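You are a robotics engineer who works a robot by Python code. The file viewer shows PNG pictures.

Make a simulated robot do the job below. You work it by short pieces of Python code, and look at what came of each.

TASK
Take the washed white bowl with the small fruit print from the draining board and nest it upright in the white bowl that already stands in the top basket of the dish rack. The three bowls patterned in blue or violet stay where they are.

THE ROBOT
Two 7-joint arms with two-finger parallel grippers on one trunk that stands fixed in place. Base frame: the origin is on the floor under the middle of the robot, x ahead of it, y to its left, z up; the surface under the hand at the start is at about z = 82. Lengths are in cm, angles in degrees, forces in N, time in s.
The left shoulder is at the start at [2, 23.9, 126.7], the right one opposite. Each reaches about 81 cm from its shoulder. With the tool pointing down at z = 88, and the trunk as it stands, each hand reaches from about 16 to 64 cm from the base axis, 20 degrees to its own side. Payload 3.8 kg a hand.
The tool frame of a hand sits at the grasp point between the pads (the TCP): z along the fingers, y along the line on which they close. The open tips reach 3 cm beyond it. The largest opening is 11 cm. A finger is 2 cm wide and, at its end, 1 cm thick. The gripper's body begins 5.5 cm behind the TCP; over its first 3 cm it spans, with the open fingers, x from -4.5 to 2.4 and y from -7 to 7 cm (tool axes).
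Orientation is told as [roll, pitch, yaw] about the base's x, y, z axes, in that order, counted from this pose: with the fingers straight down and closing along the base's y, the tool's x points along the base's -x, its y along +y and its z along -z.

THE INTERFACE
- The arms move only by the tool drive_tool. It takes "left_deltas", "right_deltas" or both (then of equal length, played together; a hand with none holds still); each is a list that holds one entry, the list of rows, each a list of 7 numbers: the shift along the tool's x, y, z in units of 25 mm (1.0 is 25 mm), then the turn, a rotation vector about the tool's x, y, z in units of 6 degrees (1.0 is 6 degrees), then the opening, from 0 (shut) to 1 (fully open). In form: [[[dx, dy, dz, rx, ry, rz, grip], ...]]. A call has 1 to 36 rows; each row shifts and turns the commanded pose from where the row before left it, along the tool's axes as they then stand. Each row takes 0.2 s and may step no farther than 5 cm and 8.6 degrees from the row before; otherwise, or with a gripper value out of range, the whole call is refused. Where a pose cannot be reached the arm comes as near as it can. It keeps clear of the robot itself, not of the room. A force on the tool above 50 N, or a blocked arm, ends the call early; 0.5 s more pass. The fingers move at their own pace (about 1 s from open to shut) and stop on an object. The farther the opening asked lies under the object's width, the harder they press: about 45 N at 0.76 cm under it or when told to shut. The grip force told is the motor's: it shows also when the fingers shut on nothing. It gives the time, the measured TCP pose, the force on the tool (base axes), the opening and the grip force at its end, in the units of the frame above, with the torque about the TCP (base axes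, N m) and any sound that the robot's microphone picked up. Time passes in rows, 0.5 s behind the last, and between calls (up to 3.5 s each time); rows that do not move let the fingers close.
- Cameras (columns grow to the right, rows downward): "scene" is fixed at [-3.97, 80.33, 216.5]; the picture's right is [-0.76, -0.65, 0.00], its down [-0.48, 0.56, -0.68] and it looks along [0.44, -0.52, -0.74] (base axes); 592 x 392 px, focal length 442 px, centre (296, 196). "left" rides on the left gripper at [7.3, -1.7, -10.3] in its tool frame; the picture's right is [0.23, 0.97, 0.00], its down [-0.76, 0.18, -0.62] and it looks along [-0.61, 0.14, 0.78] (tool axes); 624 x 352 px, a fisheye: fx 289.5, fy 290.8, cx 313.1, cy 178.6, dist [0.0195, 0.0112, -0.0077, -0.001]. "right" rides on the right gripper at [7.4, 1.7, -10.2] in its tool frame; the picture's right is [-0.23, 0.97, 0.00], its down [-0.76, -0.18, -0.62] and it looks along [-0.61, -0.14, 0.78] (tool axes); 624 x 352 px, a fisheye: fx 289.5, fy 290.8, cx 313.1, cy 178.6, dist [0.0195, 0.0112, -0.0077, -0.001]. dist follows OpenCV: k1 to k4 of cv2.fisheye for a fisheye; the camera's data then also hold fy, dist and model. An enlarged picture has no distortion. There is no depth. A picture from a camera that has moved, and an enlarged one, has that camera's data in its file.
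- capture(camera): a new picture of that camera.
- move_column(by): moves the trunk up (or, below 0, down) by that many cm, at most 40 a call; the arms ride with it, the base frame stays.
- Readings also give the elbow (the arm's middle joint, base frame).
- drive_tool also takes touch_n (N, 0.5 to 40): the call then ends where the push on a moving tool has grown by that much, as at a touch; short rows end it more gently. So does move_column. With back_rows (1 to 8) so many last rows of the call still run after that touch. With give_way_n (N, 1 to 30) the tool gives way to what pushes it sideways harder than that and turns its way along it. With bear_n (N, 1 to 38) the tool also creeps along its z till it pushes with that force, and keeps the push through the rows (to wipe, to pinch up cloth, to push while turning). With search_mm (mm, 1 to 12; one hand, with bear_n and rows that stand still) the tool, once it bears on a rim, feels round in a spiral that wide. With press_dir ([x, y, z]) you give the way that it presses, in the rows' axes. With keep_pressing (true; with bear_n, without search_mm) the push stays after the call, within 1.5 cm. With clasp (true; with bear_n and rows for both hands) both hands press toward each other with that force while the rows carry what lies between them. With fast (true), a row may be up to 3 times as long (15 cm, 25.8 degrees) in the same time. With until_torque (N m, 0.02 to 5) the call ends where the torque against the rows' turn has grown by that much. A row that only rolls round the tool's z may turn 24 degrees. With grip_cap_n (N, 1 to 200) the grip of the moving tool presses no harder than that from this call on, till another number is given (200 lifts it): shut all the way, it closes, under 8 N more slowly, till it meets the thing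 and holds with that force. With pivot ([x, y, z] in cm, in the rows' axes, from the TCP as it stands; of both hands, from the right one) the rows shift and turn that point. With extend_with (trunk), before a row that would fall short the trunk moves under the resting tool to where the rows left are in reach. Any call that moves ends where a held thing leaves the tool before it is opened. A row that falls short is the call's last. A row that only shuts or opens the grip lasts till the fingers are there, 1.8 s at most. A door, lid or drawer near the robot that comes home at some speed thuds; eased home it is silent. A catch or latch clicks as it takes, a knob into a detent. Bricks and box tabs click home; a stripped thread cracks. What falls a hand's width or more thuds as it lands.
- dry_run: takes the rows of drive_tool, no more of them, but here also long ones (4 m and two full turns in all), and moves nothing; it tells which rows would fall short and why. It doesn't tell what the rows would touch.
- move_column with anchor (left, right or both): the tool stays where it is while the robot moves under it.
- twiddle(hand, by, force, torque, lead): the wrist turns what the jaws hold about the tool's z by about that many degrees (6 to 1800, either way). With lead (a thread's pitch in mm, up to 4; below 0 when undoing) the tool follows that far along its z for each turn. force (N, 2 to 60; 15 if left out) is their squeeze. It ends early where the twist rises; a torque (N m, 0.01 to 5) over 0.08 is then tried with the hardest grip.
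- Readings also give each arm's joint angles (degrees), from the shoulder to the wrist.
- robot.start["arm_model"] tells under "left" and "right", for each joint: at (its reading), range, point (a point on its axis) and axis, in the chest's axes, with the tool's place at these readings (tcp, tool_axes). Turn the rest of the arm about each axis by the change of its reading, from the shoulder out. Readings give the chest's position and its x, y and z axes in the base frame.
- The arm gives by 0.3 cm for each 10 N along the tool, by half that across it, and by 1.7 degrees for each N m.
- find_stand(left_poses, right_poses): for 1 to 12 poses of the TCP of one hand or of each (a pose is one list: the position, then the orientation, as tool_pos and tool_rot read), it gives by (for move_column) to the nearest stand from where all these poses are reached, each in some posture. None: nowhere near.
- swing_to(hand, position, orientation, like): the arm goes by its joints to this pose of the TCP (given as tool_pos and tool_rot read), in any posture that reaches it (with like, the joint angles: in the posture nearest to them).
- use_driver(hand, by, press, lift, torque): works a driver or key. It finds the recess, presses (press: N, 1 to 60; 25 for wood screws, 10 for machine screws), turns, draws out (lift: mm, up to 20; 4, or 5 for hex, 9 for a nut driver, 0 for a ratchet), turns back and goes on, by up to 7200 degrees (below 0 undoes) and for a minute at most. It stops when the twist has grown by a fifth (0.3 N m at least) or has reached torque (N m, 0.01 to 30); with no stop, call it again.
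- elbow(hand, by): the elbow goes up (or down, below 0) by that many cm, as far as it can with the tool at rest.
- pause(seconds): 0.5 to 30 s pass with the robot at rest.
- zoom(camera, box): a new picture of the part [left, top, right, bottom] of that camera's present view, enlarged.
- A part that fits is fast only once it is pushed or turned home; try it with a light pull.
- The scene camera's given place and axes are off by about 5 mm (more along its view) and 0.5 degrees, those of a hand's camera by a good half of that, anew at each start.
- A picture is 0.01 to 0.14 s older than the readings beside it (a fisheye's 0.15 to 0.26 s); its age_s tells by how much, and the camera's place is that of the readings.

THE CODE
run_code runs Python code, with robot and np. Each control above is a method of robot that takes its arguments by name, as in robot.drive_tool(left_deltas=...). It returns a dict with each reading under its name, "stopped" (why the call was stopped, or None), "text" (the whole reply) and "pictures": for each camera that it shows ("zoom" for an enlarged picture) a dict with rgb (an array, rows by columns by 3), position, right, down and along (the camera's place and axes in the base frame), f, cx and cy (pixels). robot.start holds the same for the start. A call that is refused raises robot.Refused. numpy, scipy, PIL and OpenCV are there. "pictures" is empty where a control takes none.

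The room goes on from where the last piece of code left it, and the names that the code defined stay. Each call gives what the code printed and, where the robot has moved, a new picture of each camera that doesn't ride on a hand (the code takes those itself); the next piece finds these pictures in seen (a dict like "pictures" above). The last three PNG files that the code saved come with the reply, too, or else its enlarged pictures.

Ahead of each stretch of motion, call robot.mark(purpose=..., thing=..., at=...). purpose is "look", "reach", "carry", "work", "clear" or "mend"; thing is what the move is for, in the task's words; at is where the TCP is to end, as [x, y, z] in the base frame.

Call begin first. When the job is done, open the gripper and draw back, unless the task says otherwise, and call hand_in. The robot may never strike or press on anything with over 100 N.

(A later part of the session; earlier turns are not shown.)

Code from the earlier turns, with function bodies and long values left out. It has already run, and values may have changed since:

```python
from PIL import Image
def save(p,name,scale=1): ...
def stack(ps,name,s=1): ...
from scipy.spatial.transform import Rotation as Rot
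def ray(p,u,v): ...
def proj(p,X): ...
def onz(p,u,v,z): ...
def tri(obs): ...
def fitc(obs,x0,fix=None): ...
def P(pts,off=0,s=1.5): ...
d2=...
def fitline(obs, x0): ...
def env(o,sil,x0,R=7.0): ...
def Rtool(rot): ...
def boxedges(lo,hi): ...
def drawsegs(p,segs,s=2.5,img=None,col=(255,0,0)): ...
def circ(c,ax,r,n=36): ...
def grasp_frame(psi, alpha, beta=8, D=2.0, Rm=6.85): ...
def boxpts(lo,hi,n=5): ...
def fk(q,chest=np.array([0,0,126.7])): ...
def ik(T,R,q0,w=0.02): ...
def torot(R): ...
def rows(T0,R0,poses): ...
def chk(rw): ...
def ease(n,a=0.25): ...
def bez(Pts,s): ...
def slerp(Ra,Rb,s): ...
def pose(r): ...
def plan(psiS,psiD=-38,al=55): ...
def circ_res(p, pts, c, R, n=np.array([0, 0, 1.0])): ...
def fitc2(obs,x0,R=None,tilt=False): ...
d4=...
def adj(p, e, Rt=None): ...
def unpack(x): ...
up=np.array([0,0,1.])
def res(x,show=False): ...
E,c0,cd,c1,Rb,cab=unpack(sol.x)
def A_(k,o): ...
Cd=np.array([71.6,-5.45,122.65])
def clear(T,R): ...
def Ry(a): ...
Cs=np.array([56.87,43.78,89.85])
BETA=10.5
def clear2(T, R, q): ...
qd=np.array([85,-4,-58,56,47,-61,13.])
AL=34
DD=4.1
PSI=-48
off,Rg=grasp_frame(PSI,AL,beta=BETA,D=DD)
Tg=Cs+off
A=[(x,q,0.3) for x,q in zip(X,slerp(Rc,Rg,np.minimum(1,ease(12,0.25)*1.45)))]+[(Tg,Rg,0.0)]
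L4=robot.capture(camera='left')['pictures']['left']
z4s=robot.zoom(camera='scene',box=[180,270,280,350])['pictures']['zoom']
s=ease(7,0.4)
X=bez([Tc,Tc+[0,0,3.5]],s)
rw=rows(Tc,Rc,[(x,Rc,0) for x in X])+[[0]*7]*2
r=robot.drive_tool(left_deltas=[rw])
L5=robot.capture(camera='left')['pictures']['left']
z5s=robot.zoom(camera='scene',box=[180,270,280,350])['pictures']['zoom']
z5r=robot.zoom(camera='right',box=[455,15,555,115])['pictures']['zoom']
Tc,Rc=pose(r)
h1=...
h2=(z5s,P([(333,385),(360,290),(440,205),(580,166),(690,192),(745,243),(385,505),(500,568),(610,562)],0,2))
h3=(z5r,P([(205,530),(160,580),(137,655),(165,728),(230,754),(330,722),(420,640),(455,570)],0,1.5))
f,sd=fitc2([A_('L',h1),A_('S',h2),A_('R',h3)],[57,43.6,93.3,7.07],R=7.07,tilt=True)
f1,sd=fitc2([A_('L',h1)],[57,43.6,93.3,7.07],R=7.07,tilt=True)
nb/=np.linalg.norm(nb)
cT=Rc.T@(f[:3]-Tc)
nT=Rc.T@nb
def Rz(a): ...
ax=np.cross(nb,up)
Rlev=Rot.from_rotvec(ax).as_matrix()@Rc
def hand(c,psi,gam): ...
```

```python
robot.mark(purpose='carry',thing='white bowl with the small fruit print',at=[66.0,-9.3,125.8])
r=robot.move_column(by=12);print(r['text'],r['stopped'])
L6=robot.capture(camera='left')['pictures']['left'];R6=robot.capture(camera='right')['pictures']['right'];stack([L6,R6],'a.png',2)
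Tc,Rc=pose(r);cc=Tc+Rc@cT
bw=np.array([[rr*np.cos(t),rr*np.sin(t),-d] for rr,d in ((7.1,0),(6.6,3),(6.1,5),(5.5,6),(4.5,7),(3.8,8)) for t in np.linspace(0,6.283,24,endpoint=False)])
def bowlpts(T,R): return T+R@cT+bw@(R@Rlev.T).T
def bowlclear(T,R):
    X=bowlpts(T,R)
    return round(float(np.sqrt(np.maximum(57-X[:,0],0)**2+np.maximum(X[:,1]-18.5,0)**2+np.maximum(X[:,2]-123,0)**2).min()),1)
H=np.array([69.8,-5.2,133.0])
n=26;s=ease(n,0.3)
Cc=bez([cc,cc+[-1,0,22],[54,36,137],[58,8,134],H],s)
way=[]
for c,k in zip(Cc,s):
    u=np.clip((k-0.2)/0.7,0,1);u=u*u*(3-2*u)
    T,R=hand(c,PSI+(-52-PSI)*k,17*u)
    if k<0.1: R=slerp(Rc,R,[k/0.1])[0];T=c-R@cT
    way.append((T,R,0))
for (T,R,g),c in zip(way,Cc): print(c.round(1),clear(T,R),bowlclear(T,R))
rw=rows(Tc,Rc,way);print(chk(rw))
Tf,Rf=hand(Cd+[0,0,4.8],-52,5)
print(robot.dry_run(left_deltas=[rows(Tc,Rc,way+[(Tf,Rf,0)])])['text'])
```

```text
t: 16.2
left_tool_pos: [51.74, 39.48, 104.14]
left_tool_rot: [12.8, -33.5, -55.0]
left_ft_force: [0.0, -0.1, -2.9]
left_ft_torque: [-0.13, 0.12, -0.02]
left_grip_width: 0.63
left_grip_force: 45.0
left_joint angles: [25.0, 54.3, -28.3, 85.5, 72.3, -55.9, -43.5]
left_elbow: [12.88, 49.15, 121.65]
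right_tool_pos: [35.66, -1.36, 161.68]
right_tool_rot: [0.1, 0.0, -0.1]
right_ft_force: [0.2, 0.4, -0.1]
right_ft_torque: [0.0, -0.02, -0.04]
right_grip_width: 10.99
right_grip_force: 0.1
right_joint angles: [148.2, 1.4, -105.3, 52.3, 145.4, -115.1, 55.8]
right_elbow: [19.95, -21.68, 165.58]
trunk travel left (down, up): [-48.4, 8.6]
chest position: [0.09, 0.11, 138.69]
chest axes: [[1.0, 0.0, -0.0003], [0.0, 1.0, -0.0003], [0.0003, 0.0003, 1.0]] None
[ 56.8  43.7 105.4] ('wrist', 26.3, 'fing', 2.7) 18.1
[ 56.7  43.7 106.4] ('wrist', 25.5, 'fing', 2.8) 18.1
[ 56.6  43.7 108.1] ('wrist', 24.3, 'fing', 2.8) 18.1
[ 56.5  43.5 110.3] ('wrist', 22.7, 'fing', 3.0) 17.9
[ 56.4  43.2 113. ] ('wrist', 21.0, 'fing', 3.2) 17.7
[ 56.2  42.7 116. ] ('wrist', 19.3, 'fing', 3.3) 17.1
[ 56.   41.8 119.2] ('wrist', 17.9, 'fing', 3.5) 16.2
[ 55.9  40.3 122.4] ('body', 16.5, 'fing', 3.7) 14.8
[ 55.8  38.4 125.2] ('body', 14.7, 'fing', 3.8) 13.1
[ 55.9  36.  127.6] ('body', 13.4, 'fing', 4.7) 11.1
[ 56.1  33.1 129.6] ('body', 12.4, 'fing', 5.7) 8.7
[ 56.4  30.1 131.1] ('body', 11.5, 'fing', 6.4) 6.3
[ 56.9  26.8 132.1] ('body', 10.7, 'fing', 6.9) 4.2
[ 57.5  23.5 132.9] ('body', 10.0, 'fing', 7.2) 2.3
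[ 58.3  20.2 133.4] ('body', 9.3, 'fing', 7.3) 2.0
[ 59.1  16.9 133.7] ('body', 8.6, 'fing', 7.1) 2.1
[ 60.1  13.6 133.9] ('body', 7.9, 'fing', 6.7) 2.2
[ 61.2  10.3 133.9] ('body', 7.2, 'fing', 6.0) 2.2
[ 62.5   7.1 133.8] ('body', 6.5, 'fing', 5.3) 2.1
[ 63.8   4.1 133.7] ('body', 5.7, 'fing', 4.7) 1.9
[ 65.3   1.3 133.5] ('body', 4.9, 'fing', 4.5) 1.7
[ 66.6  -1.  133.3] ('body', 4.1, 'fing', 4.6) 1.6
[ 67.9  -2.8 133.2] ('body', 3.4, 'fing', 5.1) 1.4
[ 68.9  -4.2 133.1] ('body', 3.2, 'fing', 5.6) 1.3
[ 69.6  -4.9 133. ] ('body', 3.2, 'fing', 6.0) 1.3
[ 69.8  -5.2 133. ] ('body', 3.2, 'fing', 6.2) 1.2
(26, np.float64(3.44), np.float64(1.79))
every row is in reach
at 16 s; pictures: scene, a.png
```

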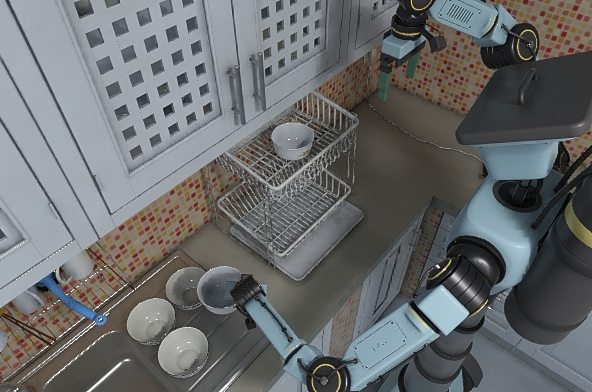

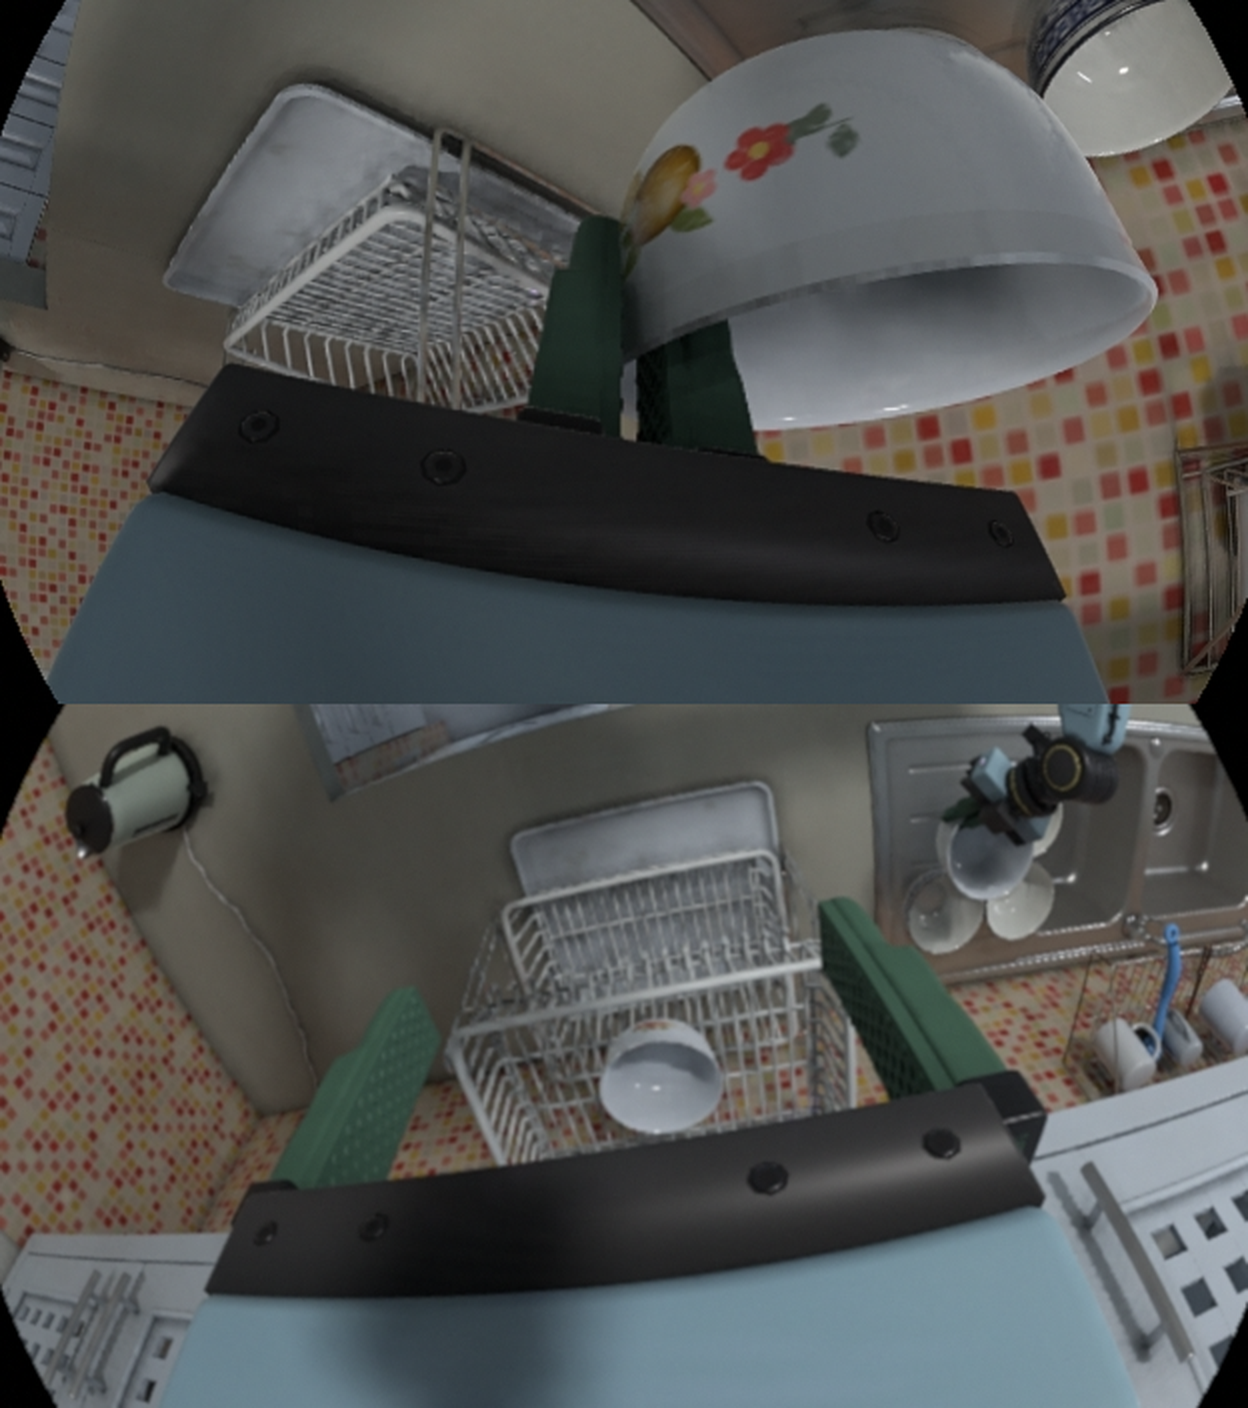

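```python
z6=robot.zoom(camera='right',box=[290,145,372,225])['pictures']['zoom']
z6c=robot.zoom(camera='right',box=[515,160,624,260])['pictures']['zoom']
z6d=robot.zoom(camera='right',box=[10,240,120,330])['pictures']['zoom']
p=adj(z6,E['R']);Image.fromarray(drawsegs(p,circ(Cd,up,7.07),1.5)).save('a.png')
for z,nm,ys in ((z6c,'b.png',(15,70)),(z6d,'c.png',(-90,-35))):
    p=adj(z,E['R']);img=drawsegs(p,[(np.array([63.1,ys[0],144.2]),np.array([63.1,ys[1],144.2]))],1.5)
    img=drawsegs(p,[(np.array([62.1,ys[0],144.2]),np.array([62.1,ys[1],144.2]))],1.5,img,(0,255,0))
    Image.fromarray(img).save(nm)
```

```text
at 16 s; pictures: a.png, b.png, c.png
```

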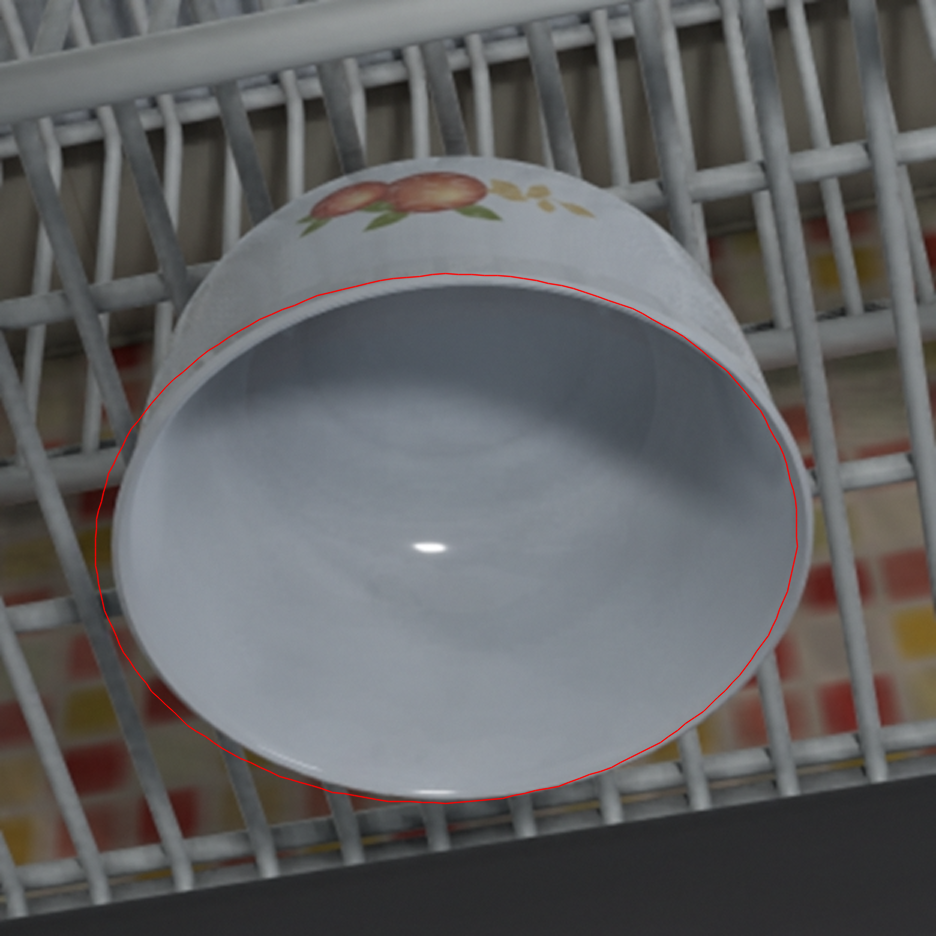

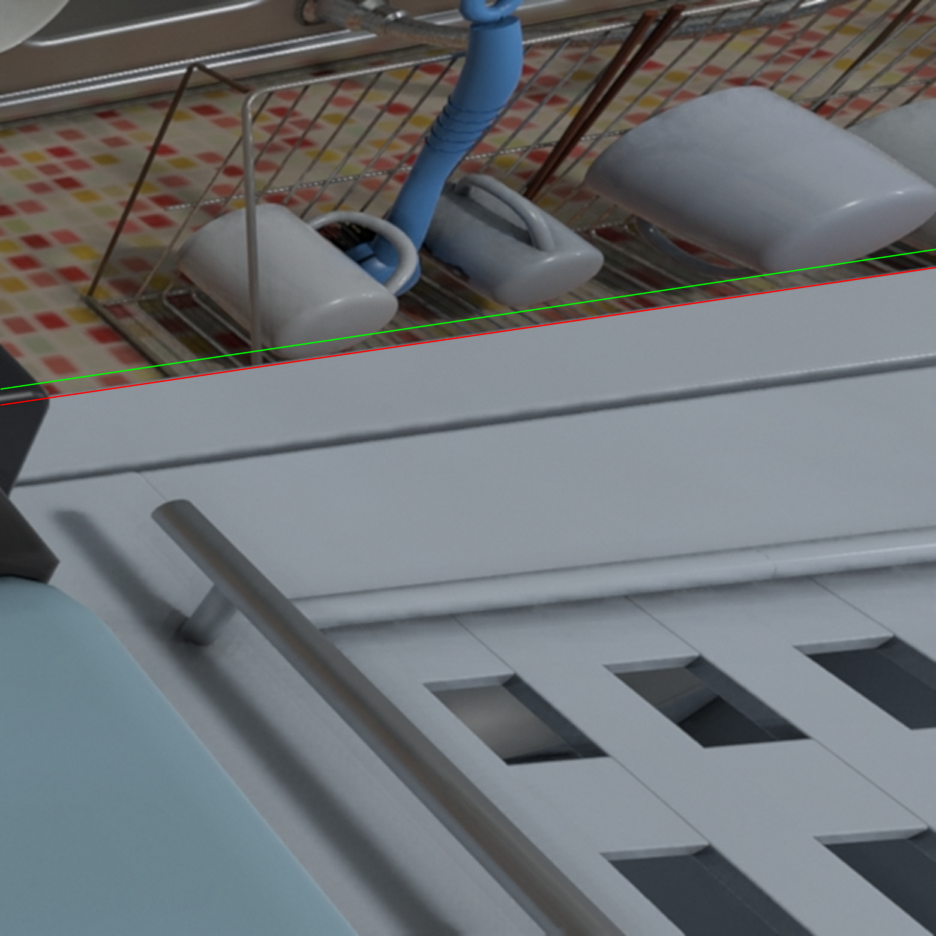

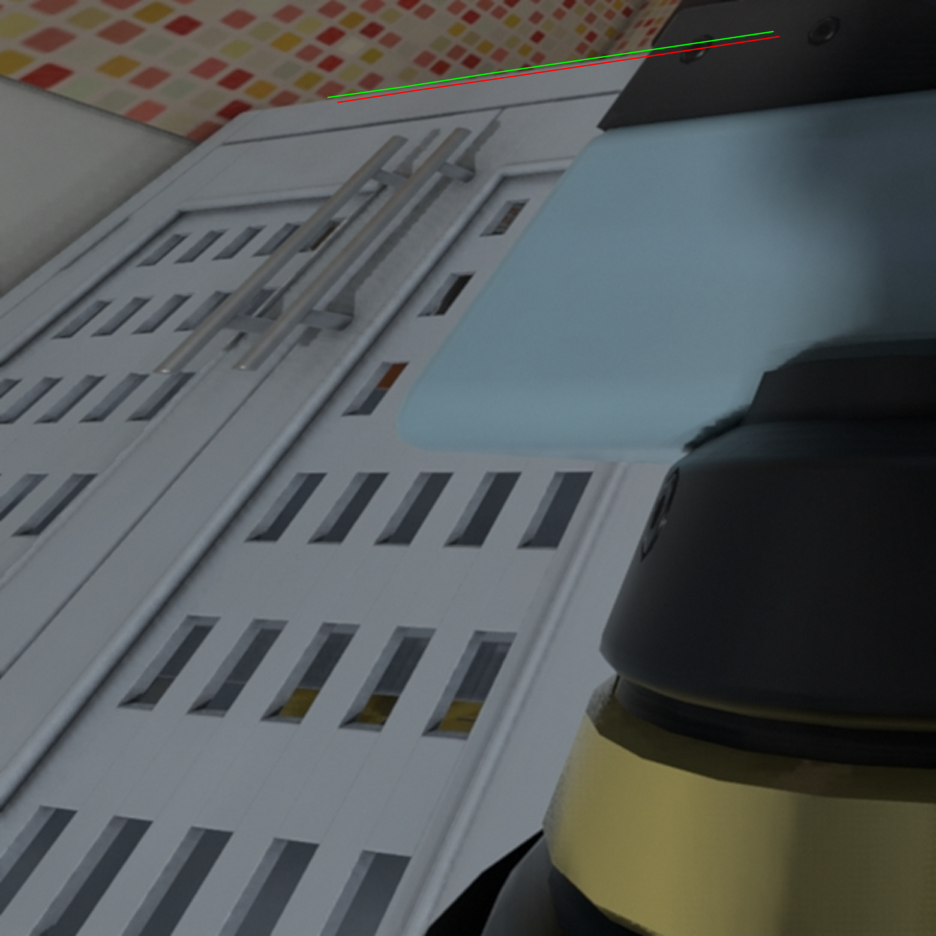

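```python
CAB=(62.9,144.1)
H=np.array([69.9,-5.0,133.3])
Cc=bez([cc,cc+[-1,0,23],[54,37,138],[58,8,134.3],H],s)
way=[]
for c,k in zip(Cc,s):
    u=np.clip((k-0.2)/0.7,0,1);u=u*u*(3-2*u)
    T,R=hand(c,PSI+(-52-PSI)*k,17*u)
    if k<0.1: R=slerp(Rc,R,[k/0.1])[0];T=c-R@cT
    way.append((T,R,0))
print(min(clear(T,R)[1] for T,R,g in way),min(bowlclear(T,R) for T,R,g in way))
rw=rows(Tc,Rc,way);print(chk(rw),way[-1][0],torot(way[-1][1]))
robot.mark(purpose='carry',thing='white bowl with the small fruit print',at=[float(v) for v in Tf])
r=robot.drive_tool(left_deltas=[rw+[[0]*7]]);print(r['text'],r['stopped'])
L7=robot.capture(camera='left')['pictures']['left'];R7=robot.capture(camera='right')['pictures']['right'];stack([L7,R7],'a.png',2)
z7s=robot.zoom(camera='scene',box=[240,85,360,185])['pictures']['zoom'];save(z7s,'b.png',2)
```

```text
3.0 1.5
(26, np.float64(3.48), np.float64(1.79)) [ 65.04  -8.88 130.89] [ 31.35 -40.03 -70.1 ]
t: 21.9
left_tool_pos: [64.97, -8.82, 131.23]
left_tool_rot: [31.6, -39.9, -70.1]
left_ft_force: [-0.6, -0.2, -2.4]
left_ft_torque: [-0.07, 0.16, 0.0]
left_grip_width: 0.62
left_grip_force: 44.6
left_joint angles: [77.0, -5.3, -53.7, 59.2, 35.8, -68.9, -5.6]
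left_elbow: [33.49, 18.31, 133.3]
right_tool_pos: [35.63, -1.4, 161.79]
right_tool_rot: [0.1, 0.0, -0.1]
right_ft_force: [-0.2, 0.7, -0.3]
right_ft_torque: [-0.02, 0.02, 0.01]
right_grip_width: 10.99
right_grip_force: 0.0
right_joint angles: [148.2, 1.4, -105.2, 52.2, 145.4, -115.3, 55.7]
right_elbow: [19.95, -21.68, 165.58]
left joints allow a turn about the tool's z of: [180.0, -150.0]
trunk travel left (down, up): [-48.4, 8.6]
chest position: [0.08, 0.06, 138.7]
chest axes: [[1.0, 0.0, -0.0002], [0.0, 1.0, 0.0], [0.0002, 0.0, 1.0]] None
at 22 s; pictures: scene, a.png, b.png
```

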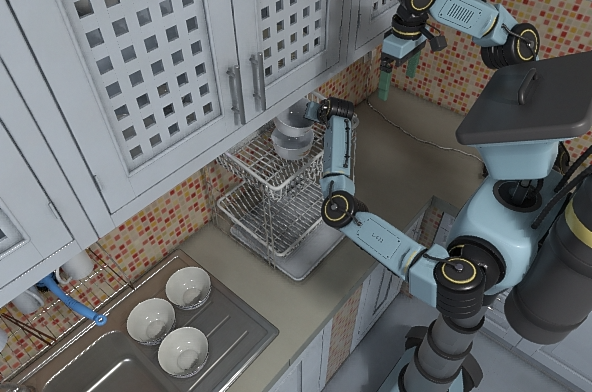

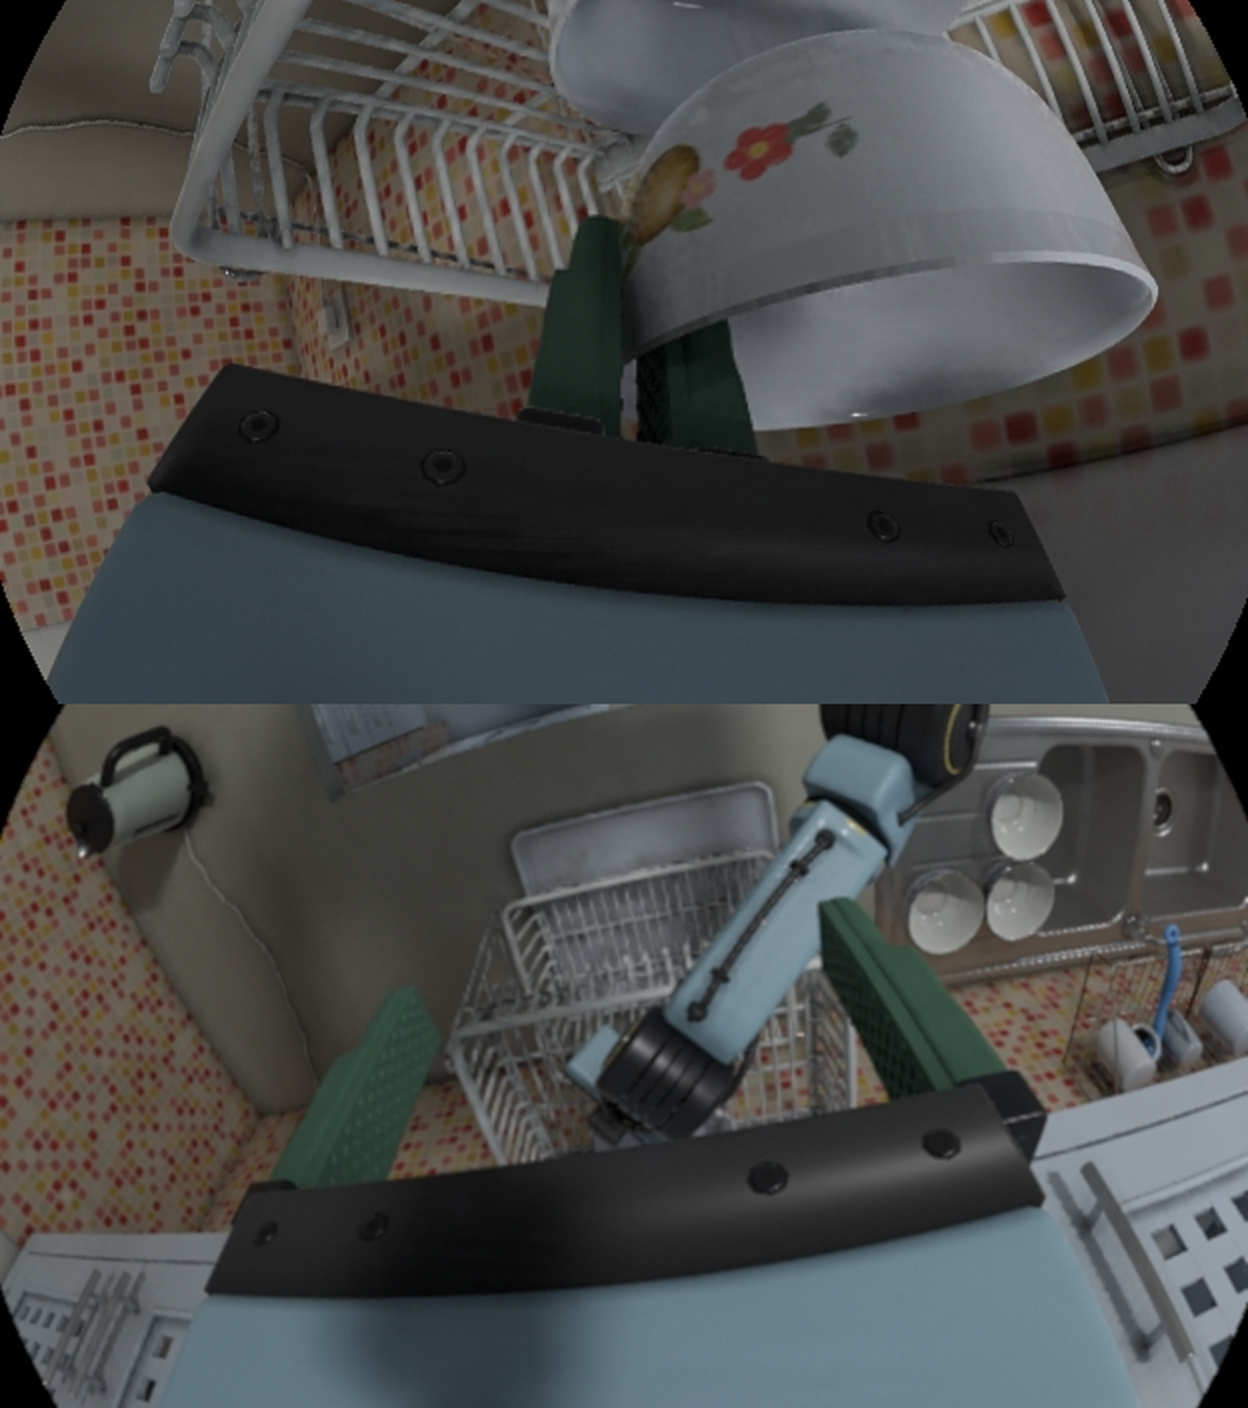

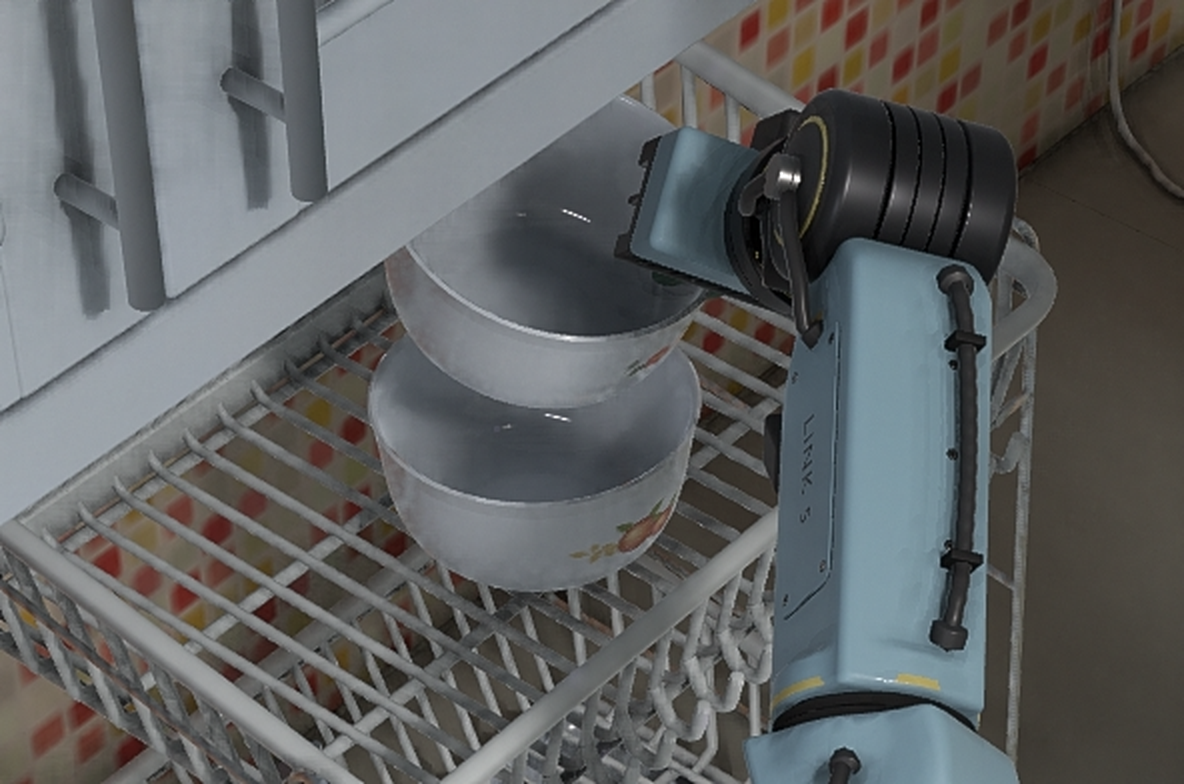

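```python
z7=robot.zoom(camera='left',box=[270,0,500,70])['pictures']['zoom']
p=adj(z7,E['L']);Tc,Rc=pose(r)
img=drawsegs(p,circ(Cd,up,7.07,72),2);img=drawsegs(p,circ(Tc+Rc@cT,Rc@nT,7.07,72),2,img,(0,255,0))
save(z7,'a.png',2);Image.fromarray(img).save('b.png')
```

```text
at 22 s; pictures: a.png, b.png
```

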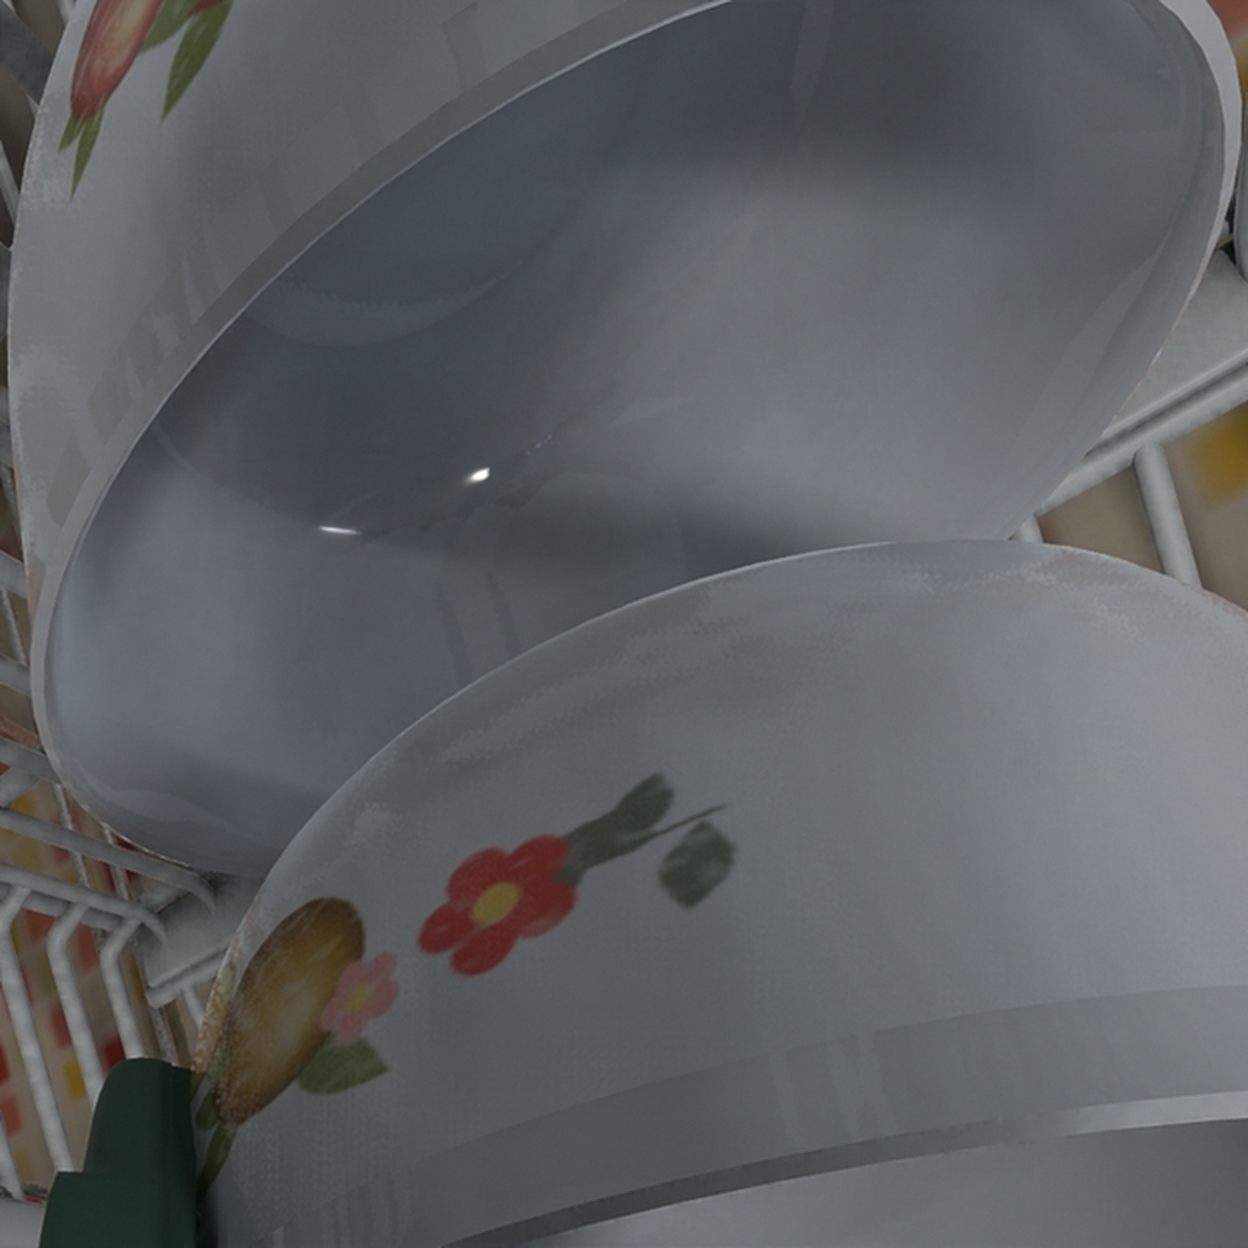

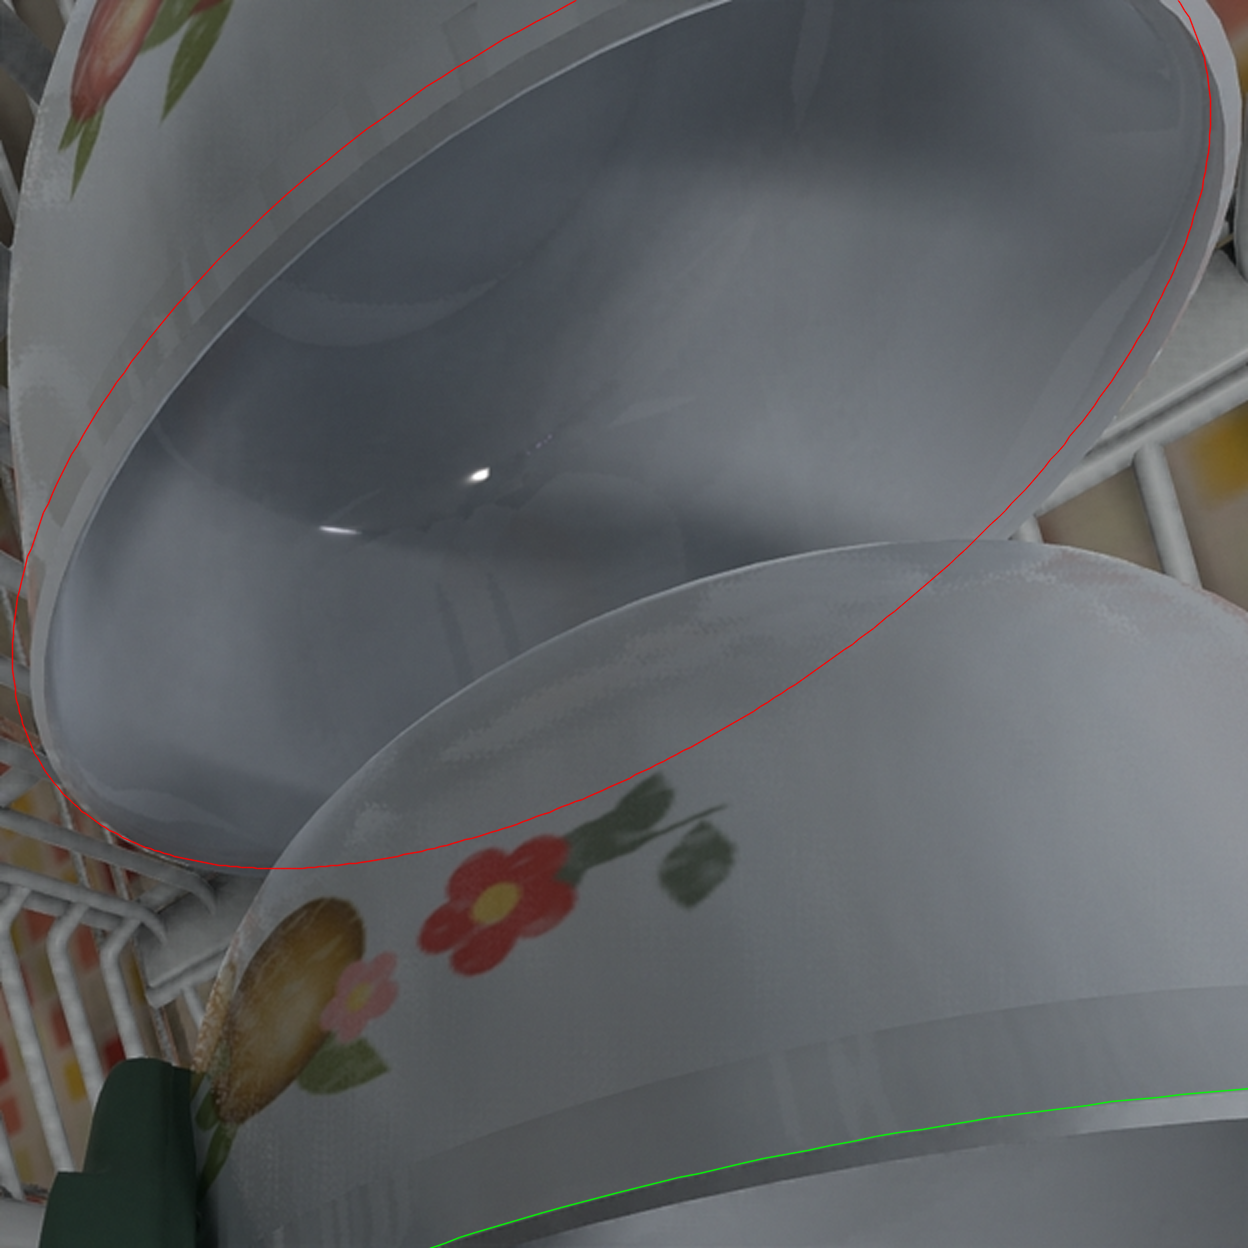

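```python
d5=(z7,P([(31,680),(45,580),(100,460),(200,322),(330,195),(480,83),(620,5),(1205,5),(1240,110),(1222,230),(1160,355),(1085,455),(1015,535),(50,765),(120,838),(230,875)],0,2))
d6=(z6,P([(113,550),(135,450),(230,342),(450,276),(640,312),(770,410),(813,530),(775,655),(640,762),(430,800),(250,755),(150,668)],0,1.5))
f,sd=fitc2([A_('L',d5)],[71.6,-5.2,122.8,7.07],R=7.07,tilt=True);print(f,f[4:]*57.3,sd)
f2,sd=fitc2([A_('L',d5),A_('R',d6),A_('S',d4),A_('L',d2)],[71.6,-5.2,122.8,7.07],R=7.07,tilt=True);print(f2,f2[4:]*57.3,sd)
Cd=f[:3].copy()
prof_d=[0,0.5,1.5,2.5,3,4,5,5.5,6,6.5,7,7.5,8];prof_r=[7.07,6.9,6.78,6.65,6.55,6.37,6.1,5.87,5.53,5.05,4.45,3.9,3.5]
dd=np.arange(0,8.01,0.1);bw=np.array([[rr*np.cos(t),rr*np.sin(t),-d] for rr,d in zip(np.interp(dd,prof_d,prof_r),dd) for t in np.linspace(0,6.283,60,endpoint=False)])
def rimgap(T,R):
    X=bowlpts(T,R)-Cd;return round(float(np.hypot(np.hypot(X[:,0],X[:,1])-6.88,X[:,2]+0.15).min()-0.18),2)
GF=3
Tf,Rf=hand(Cd+[-0.22,0,0],-52,GF);tip=min((Tf+Rf@[1.05,y,3])[2] for y in (-0.3,-1.4));dz=Cd[2]+0.3-tip;cf=Cd+[-0.22,0,dz];print('up',dz)
cc=Tc+Rc@cT
s=ease(12,0.3);Cc=bez([cc,cc+[1.2,-0.1,-1.5],cf+[-0.3,0,2.5],cf],s)
Tf,Rf=hand(cf,-52,GF)
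way=[(c-R@cT,R,0) for c,R in zip(Cc,slerp(Rc,Rf,s))]
q=np.array(r['left_joint angles'])
for (T,R,g),c in zip(way,Cc):
    q,e=ik(T-[0,0,12],R,q);print(c.round(2),clear(T,R),clear2(T,R,q),rimgap(T,R),q.round(0))
rw=rows(Tc,Rc,way);print(chk(rw),robot.dry_run(left_deltas=[rw])['text'])
```

```text
[ 71.7   -5.28 122.9    7.07  -0.01   0.  ] [-0.4   0.17] 0.015
[ 71.56  -5.24 122.86   7.07   0.01  -0.01] [ 0.63 -0.46] 0.093
up 4.753493998472024
[ 69.9   -4.95 133.55] ('body', 2.8, 'fing', 6.6) 5.6 3.56 [ 77.  -5. -54.  59.  36. -69.  -6.]
[ 70.13  -4.97 133.21] ('body', 3.0, 'fing', 6.5) 5.2 3.37 [ 78.  -6. -54.  57.  37. -69.  -6.]
[ 70.42  -5.01 132.69] ('body', 3.3, 'fing', 6.4) 4.7 3.07 [ 78.  -7. -53.  55.  38. -69.  -7.]
[ 70.68  -5.06 132.08] ('body', 3.8, 'fing', 6.2) 4.2 2.69 [ 78.  -7. -53.  52.  39. -68.  -8.]
[ 70.88  -5.12 131.44] ('wrist', 3.8, 'fing', 5.9) 3.7 2.3 [ 79.  -8. -53.  50.  41. -68.  -9.]
[ 71.04  -5.16 130.79] ('wrist', 3.3, 'fing', 5.6) 3.2 1.92 [ 79.  -9. -53.  48.  42. -68. -10.]
[ 71.16  -5.21 130.13] ('wrist', 2.9, 'fing', 5.3) 2.9 1.53 [ 80. -10. -53.  45.  43. -68. -11.]
[ 71.26  -5.24 129.46] ('wrist', 2.6, 'fing', 5.0) 2.5 1.19 [ 80. -10. -52.  43.  44. -68. -12.]
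[ 71.34  -5.26 128.8 ] ('wrist', 2.2, 'fing', 4.8) 2.2 0.87 [ 81. -11. -52.  40.  45. -68. -13.]
[ 71.41  -5.28 128.2 ] ('wrist', 1.9, 'fing', 4.5) 1.9 0.66 [ 81. -12. -52.  38.  46. -68. -14.]
[ 71.46  -5.28 127.8 ] ('wrist', 1.7, 'fing', 4.4) 1.7 0.53 [ 81. -13. -52.  36.  47. -68. -15.]
[ 71.48  -5.28 127.65] ('wrist', 1.6, 'fing', 4.3) 1.6 0.48 [ 82. -13. -52.  35.  48. -68. -15.]
(12, np.float64(0.53), np.float64(1.5)) every row is in reach
at 22 s; pictures: scene
```

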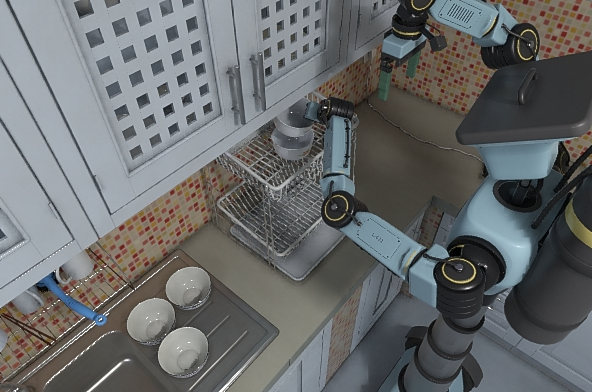

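```python
GF=3.7
Tf,Rf=hand(Cd+[-0.27,0,0],-52,GF);tip=min((Tf+Rf@[1.05,y,3])[2] for y in (-0.3,-1.4));dz=Cd[2]+0.25-tip;cf=Cd+[-0.27,0,dz]
Cc=bez([cc,cc+[1.2,-0.1,-1.5],cf+[-0.3,0,2.5],cf],s)
Tf,Rf=hand(cf,-52,GF)
way=[(c-R@cT,R,0) for c,R in zip(Cc,slerp(Rc,Rf,s))]
rw=rows(Tc,Rc,way);print(Tf,torot(Rf),clear(Tf,Rf))
robot.mark(purpose='carry',thing='white bowl with the small fruit print',at=[float(v) for v in Tf])
r=robot.drive_tool(left_deltas=[rw+[[0]*7]*2],touch_n=3);print(r['text'][:420],r['stopped'])
L8=robot.capture(camera='left')['pictures']['left'];save(L8,'a.png',2)
z8s=robot.zoom(camera='scene',box=[240,85,360,185])['pictures']['zoom'];save(z8s,'b.png',2)
z8=robot.zoom(camera='left',box=[270,40,400,170])['pictures']['zoom'];save(z8,'c.png',1.5)
```

```text
[ 66.14  -9.16 126.44] [ 16.13 -34.47 -60.85] ('wrist', 1.9, 'fing', 4.2)
t: 24.9
left_tool_pos: [66.19, -9.22, 126.25]
left_tool_rot: [15.9, -34.7, -60.8]
left_ft_force: [-0.8, -0.8, -2.8]
left_mean force: [0.14, 0.11, -2.79]
left_ft_torque: [-0.06, 0.14, 0.0]
left_grip_width: 0.63
left_grip_force: 44.9
left_joint angles: [80.1, -12.9, -49.4, 36.5, 44.8, -67.7, -15.6]
left_elbow: [32.81, 14.75, 135.16]
right_tool_pos: [35.64, -1.41, 161.79]
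right_tool_rot: [0.1, 0.0, -0.1]
right_ft_force: None
at 25 s; pictures: scene, a.png, b.png, c.png
```

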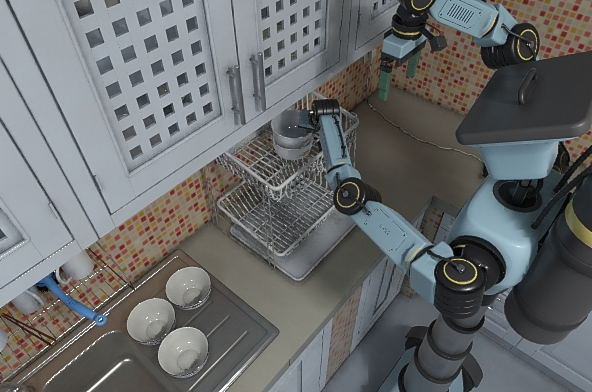

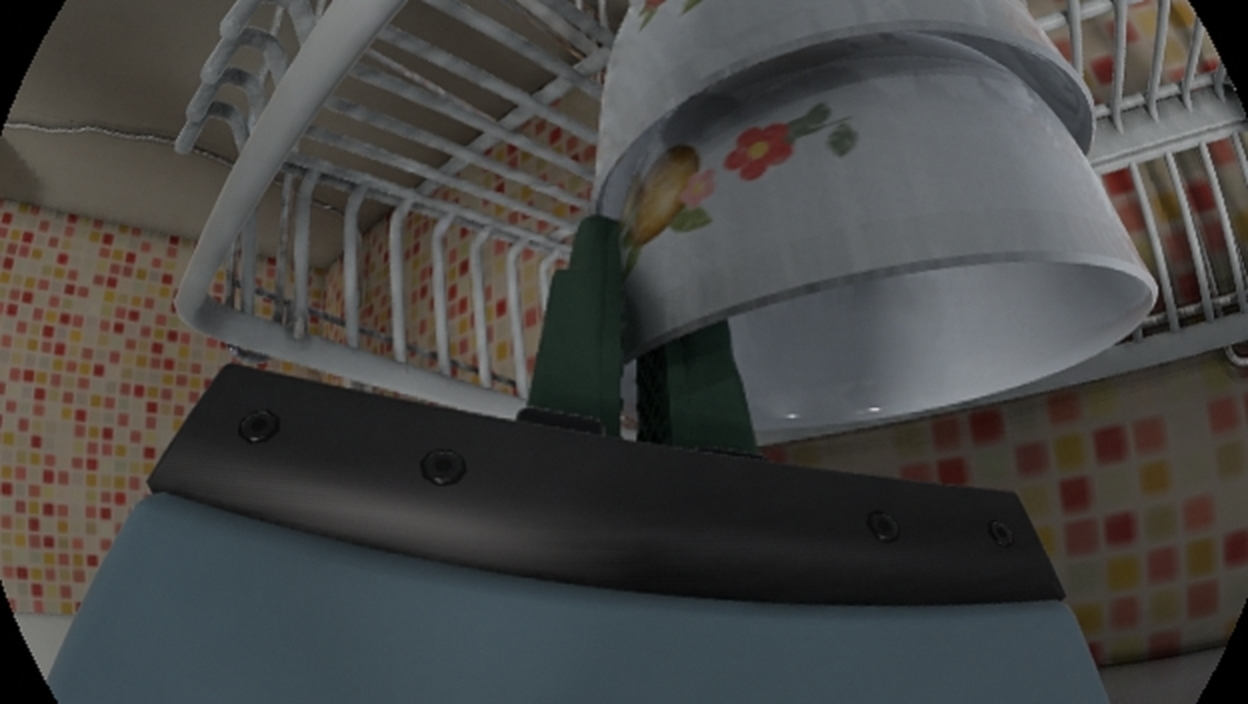

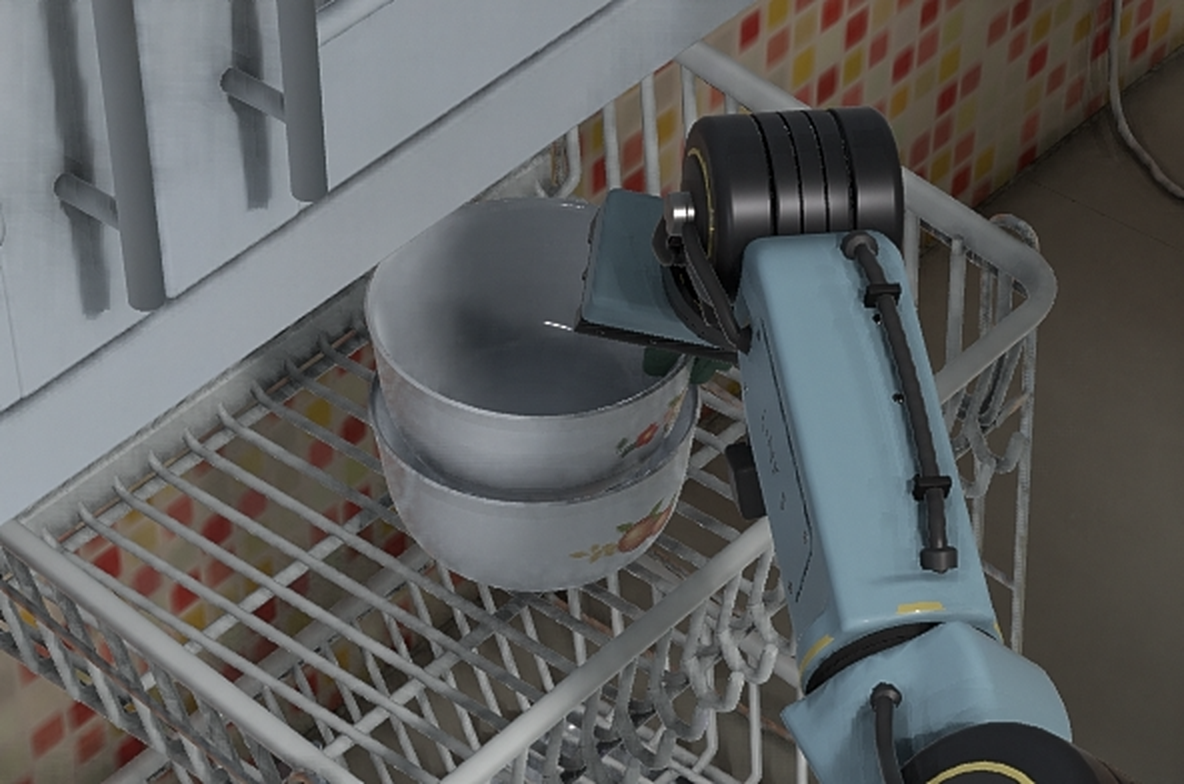

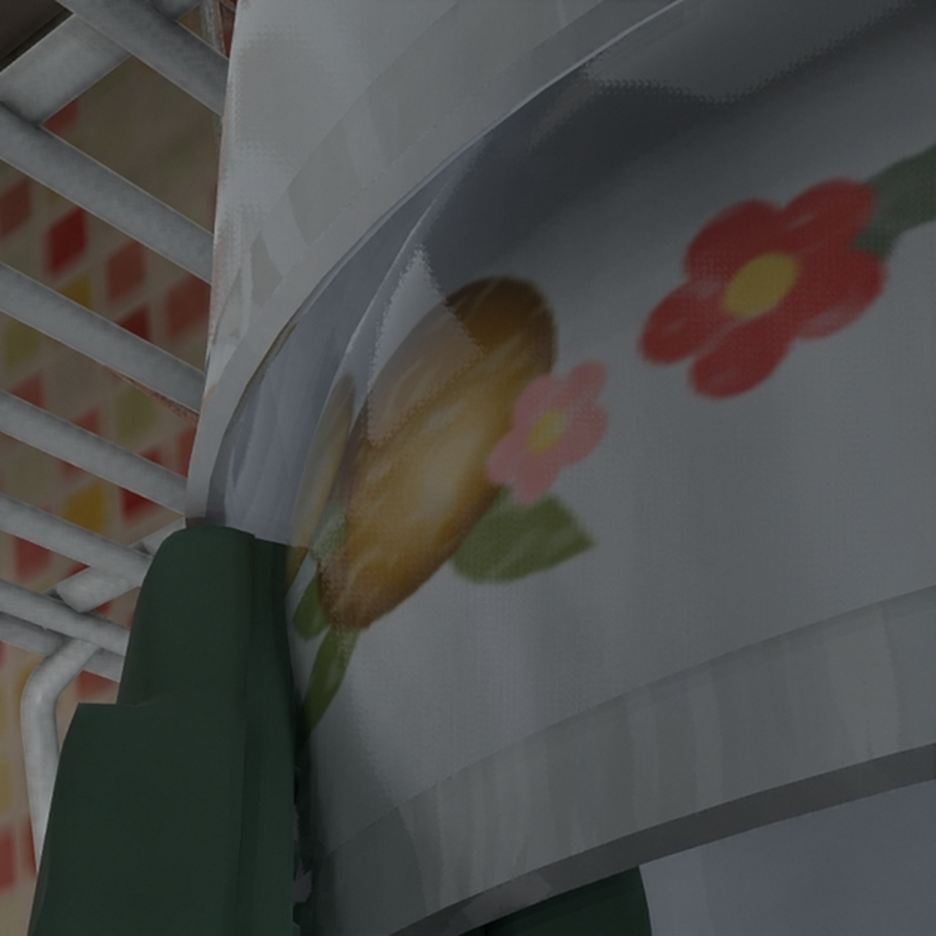

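```python
robot.mark(purpose='clear',thing='white bowl with the small fruit print',at=[47.0,-1.0,135.0])
r=robot.drive_tool(left_deltas=[[[0,0,0,0,0,0,0.25],[0,0,0,0,0,0,0.25]]]);print(r['text'],r['stopped'])
L9=robot.capture(camera='left')['pictures']['left'];save(L9,'a.png',2)
z9s=robot.zoom(camera='scene',box=[240,85,360,185])['pictures']['zoom'];save(z9s,'b.png',2)
z9=robot.zoom(camera='left',box=[280,0,570,170])['pictures']['zoom'];save(z9,'c.png',2)
```

```text
t: 25.7
left_tool_pos: [66.14, -9.26, 126.46]
left_tool_rot: [15.9, -34.9, -60.9]
left_ft_force: [-0.4, -0.6, -0.4]
left_mean force: [0.01, 0.2, -0.73]
left_ft_torque: [-0.03, 0.0, 0.02]
left_grip_width: 2.72
left_grip_force: 0.1
left_joint angles: [80.1, -12.8, -49.4, 37.0, 44.8, -67.9, -15.4]
left_elbow: [32.71, 14.57, 135.53]
right_tool_pos: [35.61, -1.38, 161.79]
right_tool_rot: [0.1, 0.0, -0.1]
right_ft_force: [1.2, 0.8, -0.6]
right_mean force: [0.19, -0.1, -0.17]
right_ft_torque: [0.0, 0.03, -0.03]
right_grip_width: 10.99
right_grip_force: 0.1
right_joint angles: [148.2, 1.4, -105.2, 52.2, 145.4, -115.2, 55.8]
right_elbow: [19.95, -21.68, 165.58]
left joints allow a turn about the tool's z of: [160.0, -200.0]
trunk travel left (down, up): [-48.4, 8.6]
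chest position: [0.06, 0.08, 138.7]
chest axes: [[1.0, 0.0, -0.0001], [0.0, 1.0, -0.0001], [0.0001, 0.0001, 1.0]] None
at 26 s; pictures: scene, a.png, b.png, c.png
```

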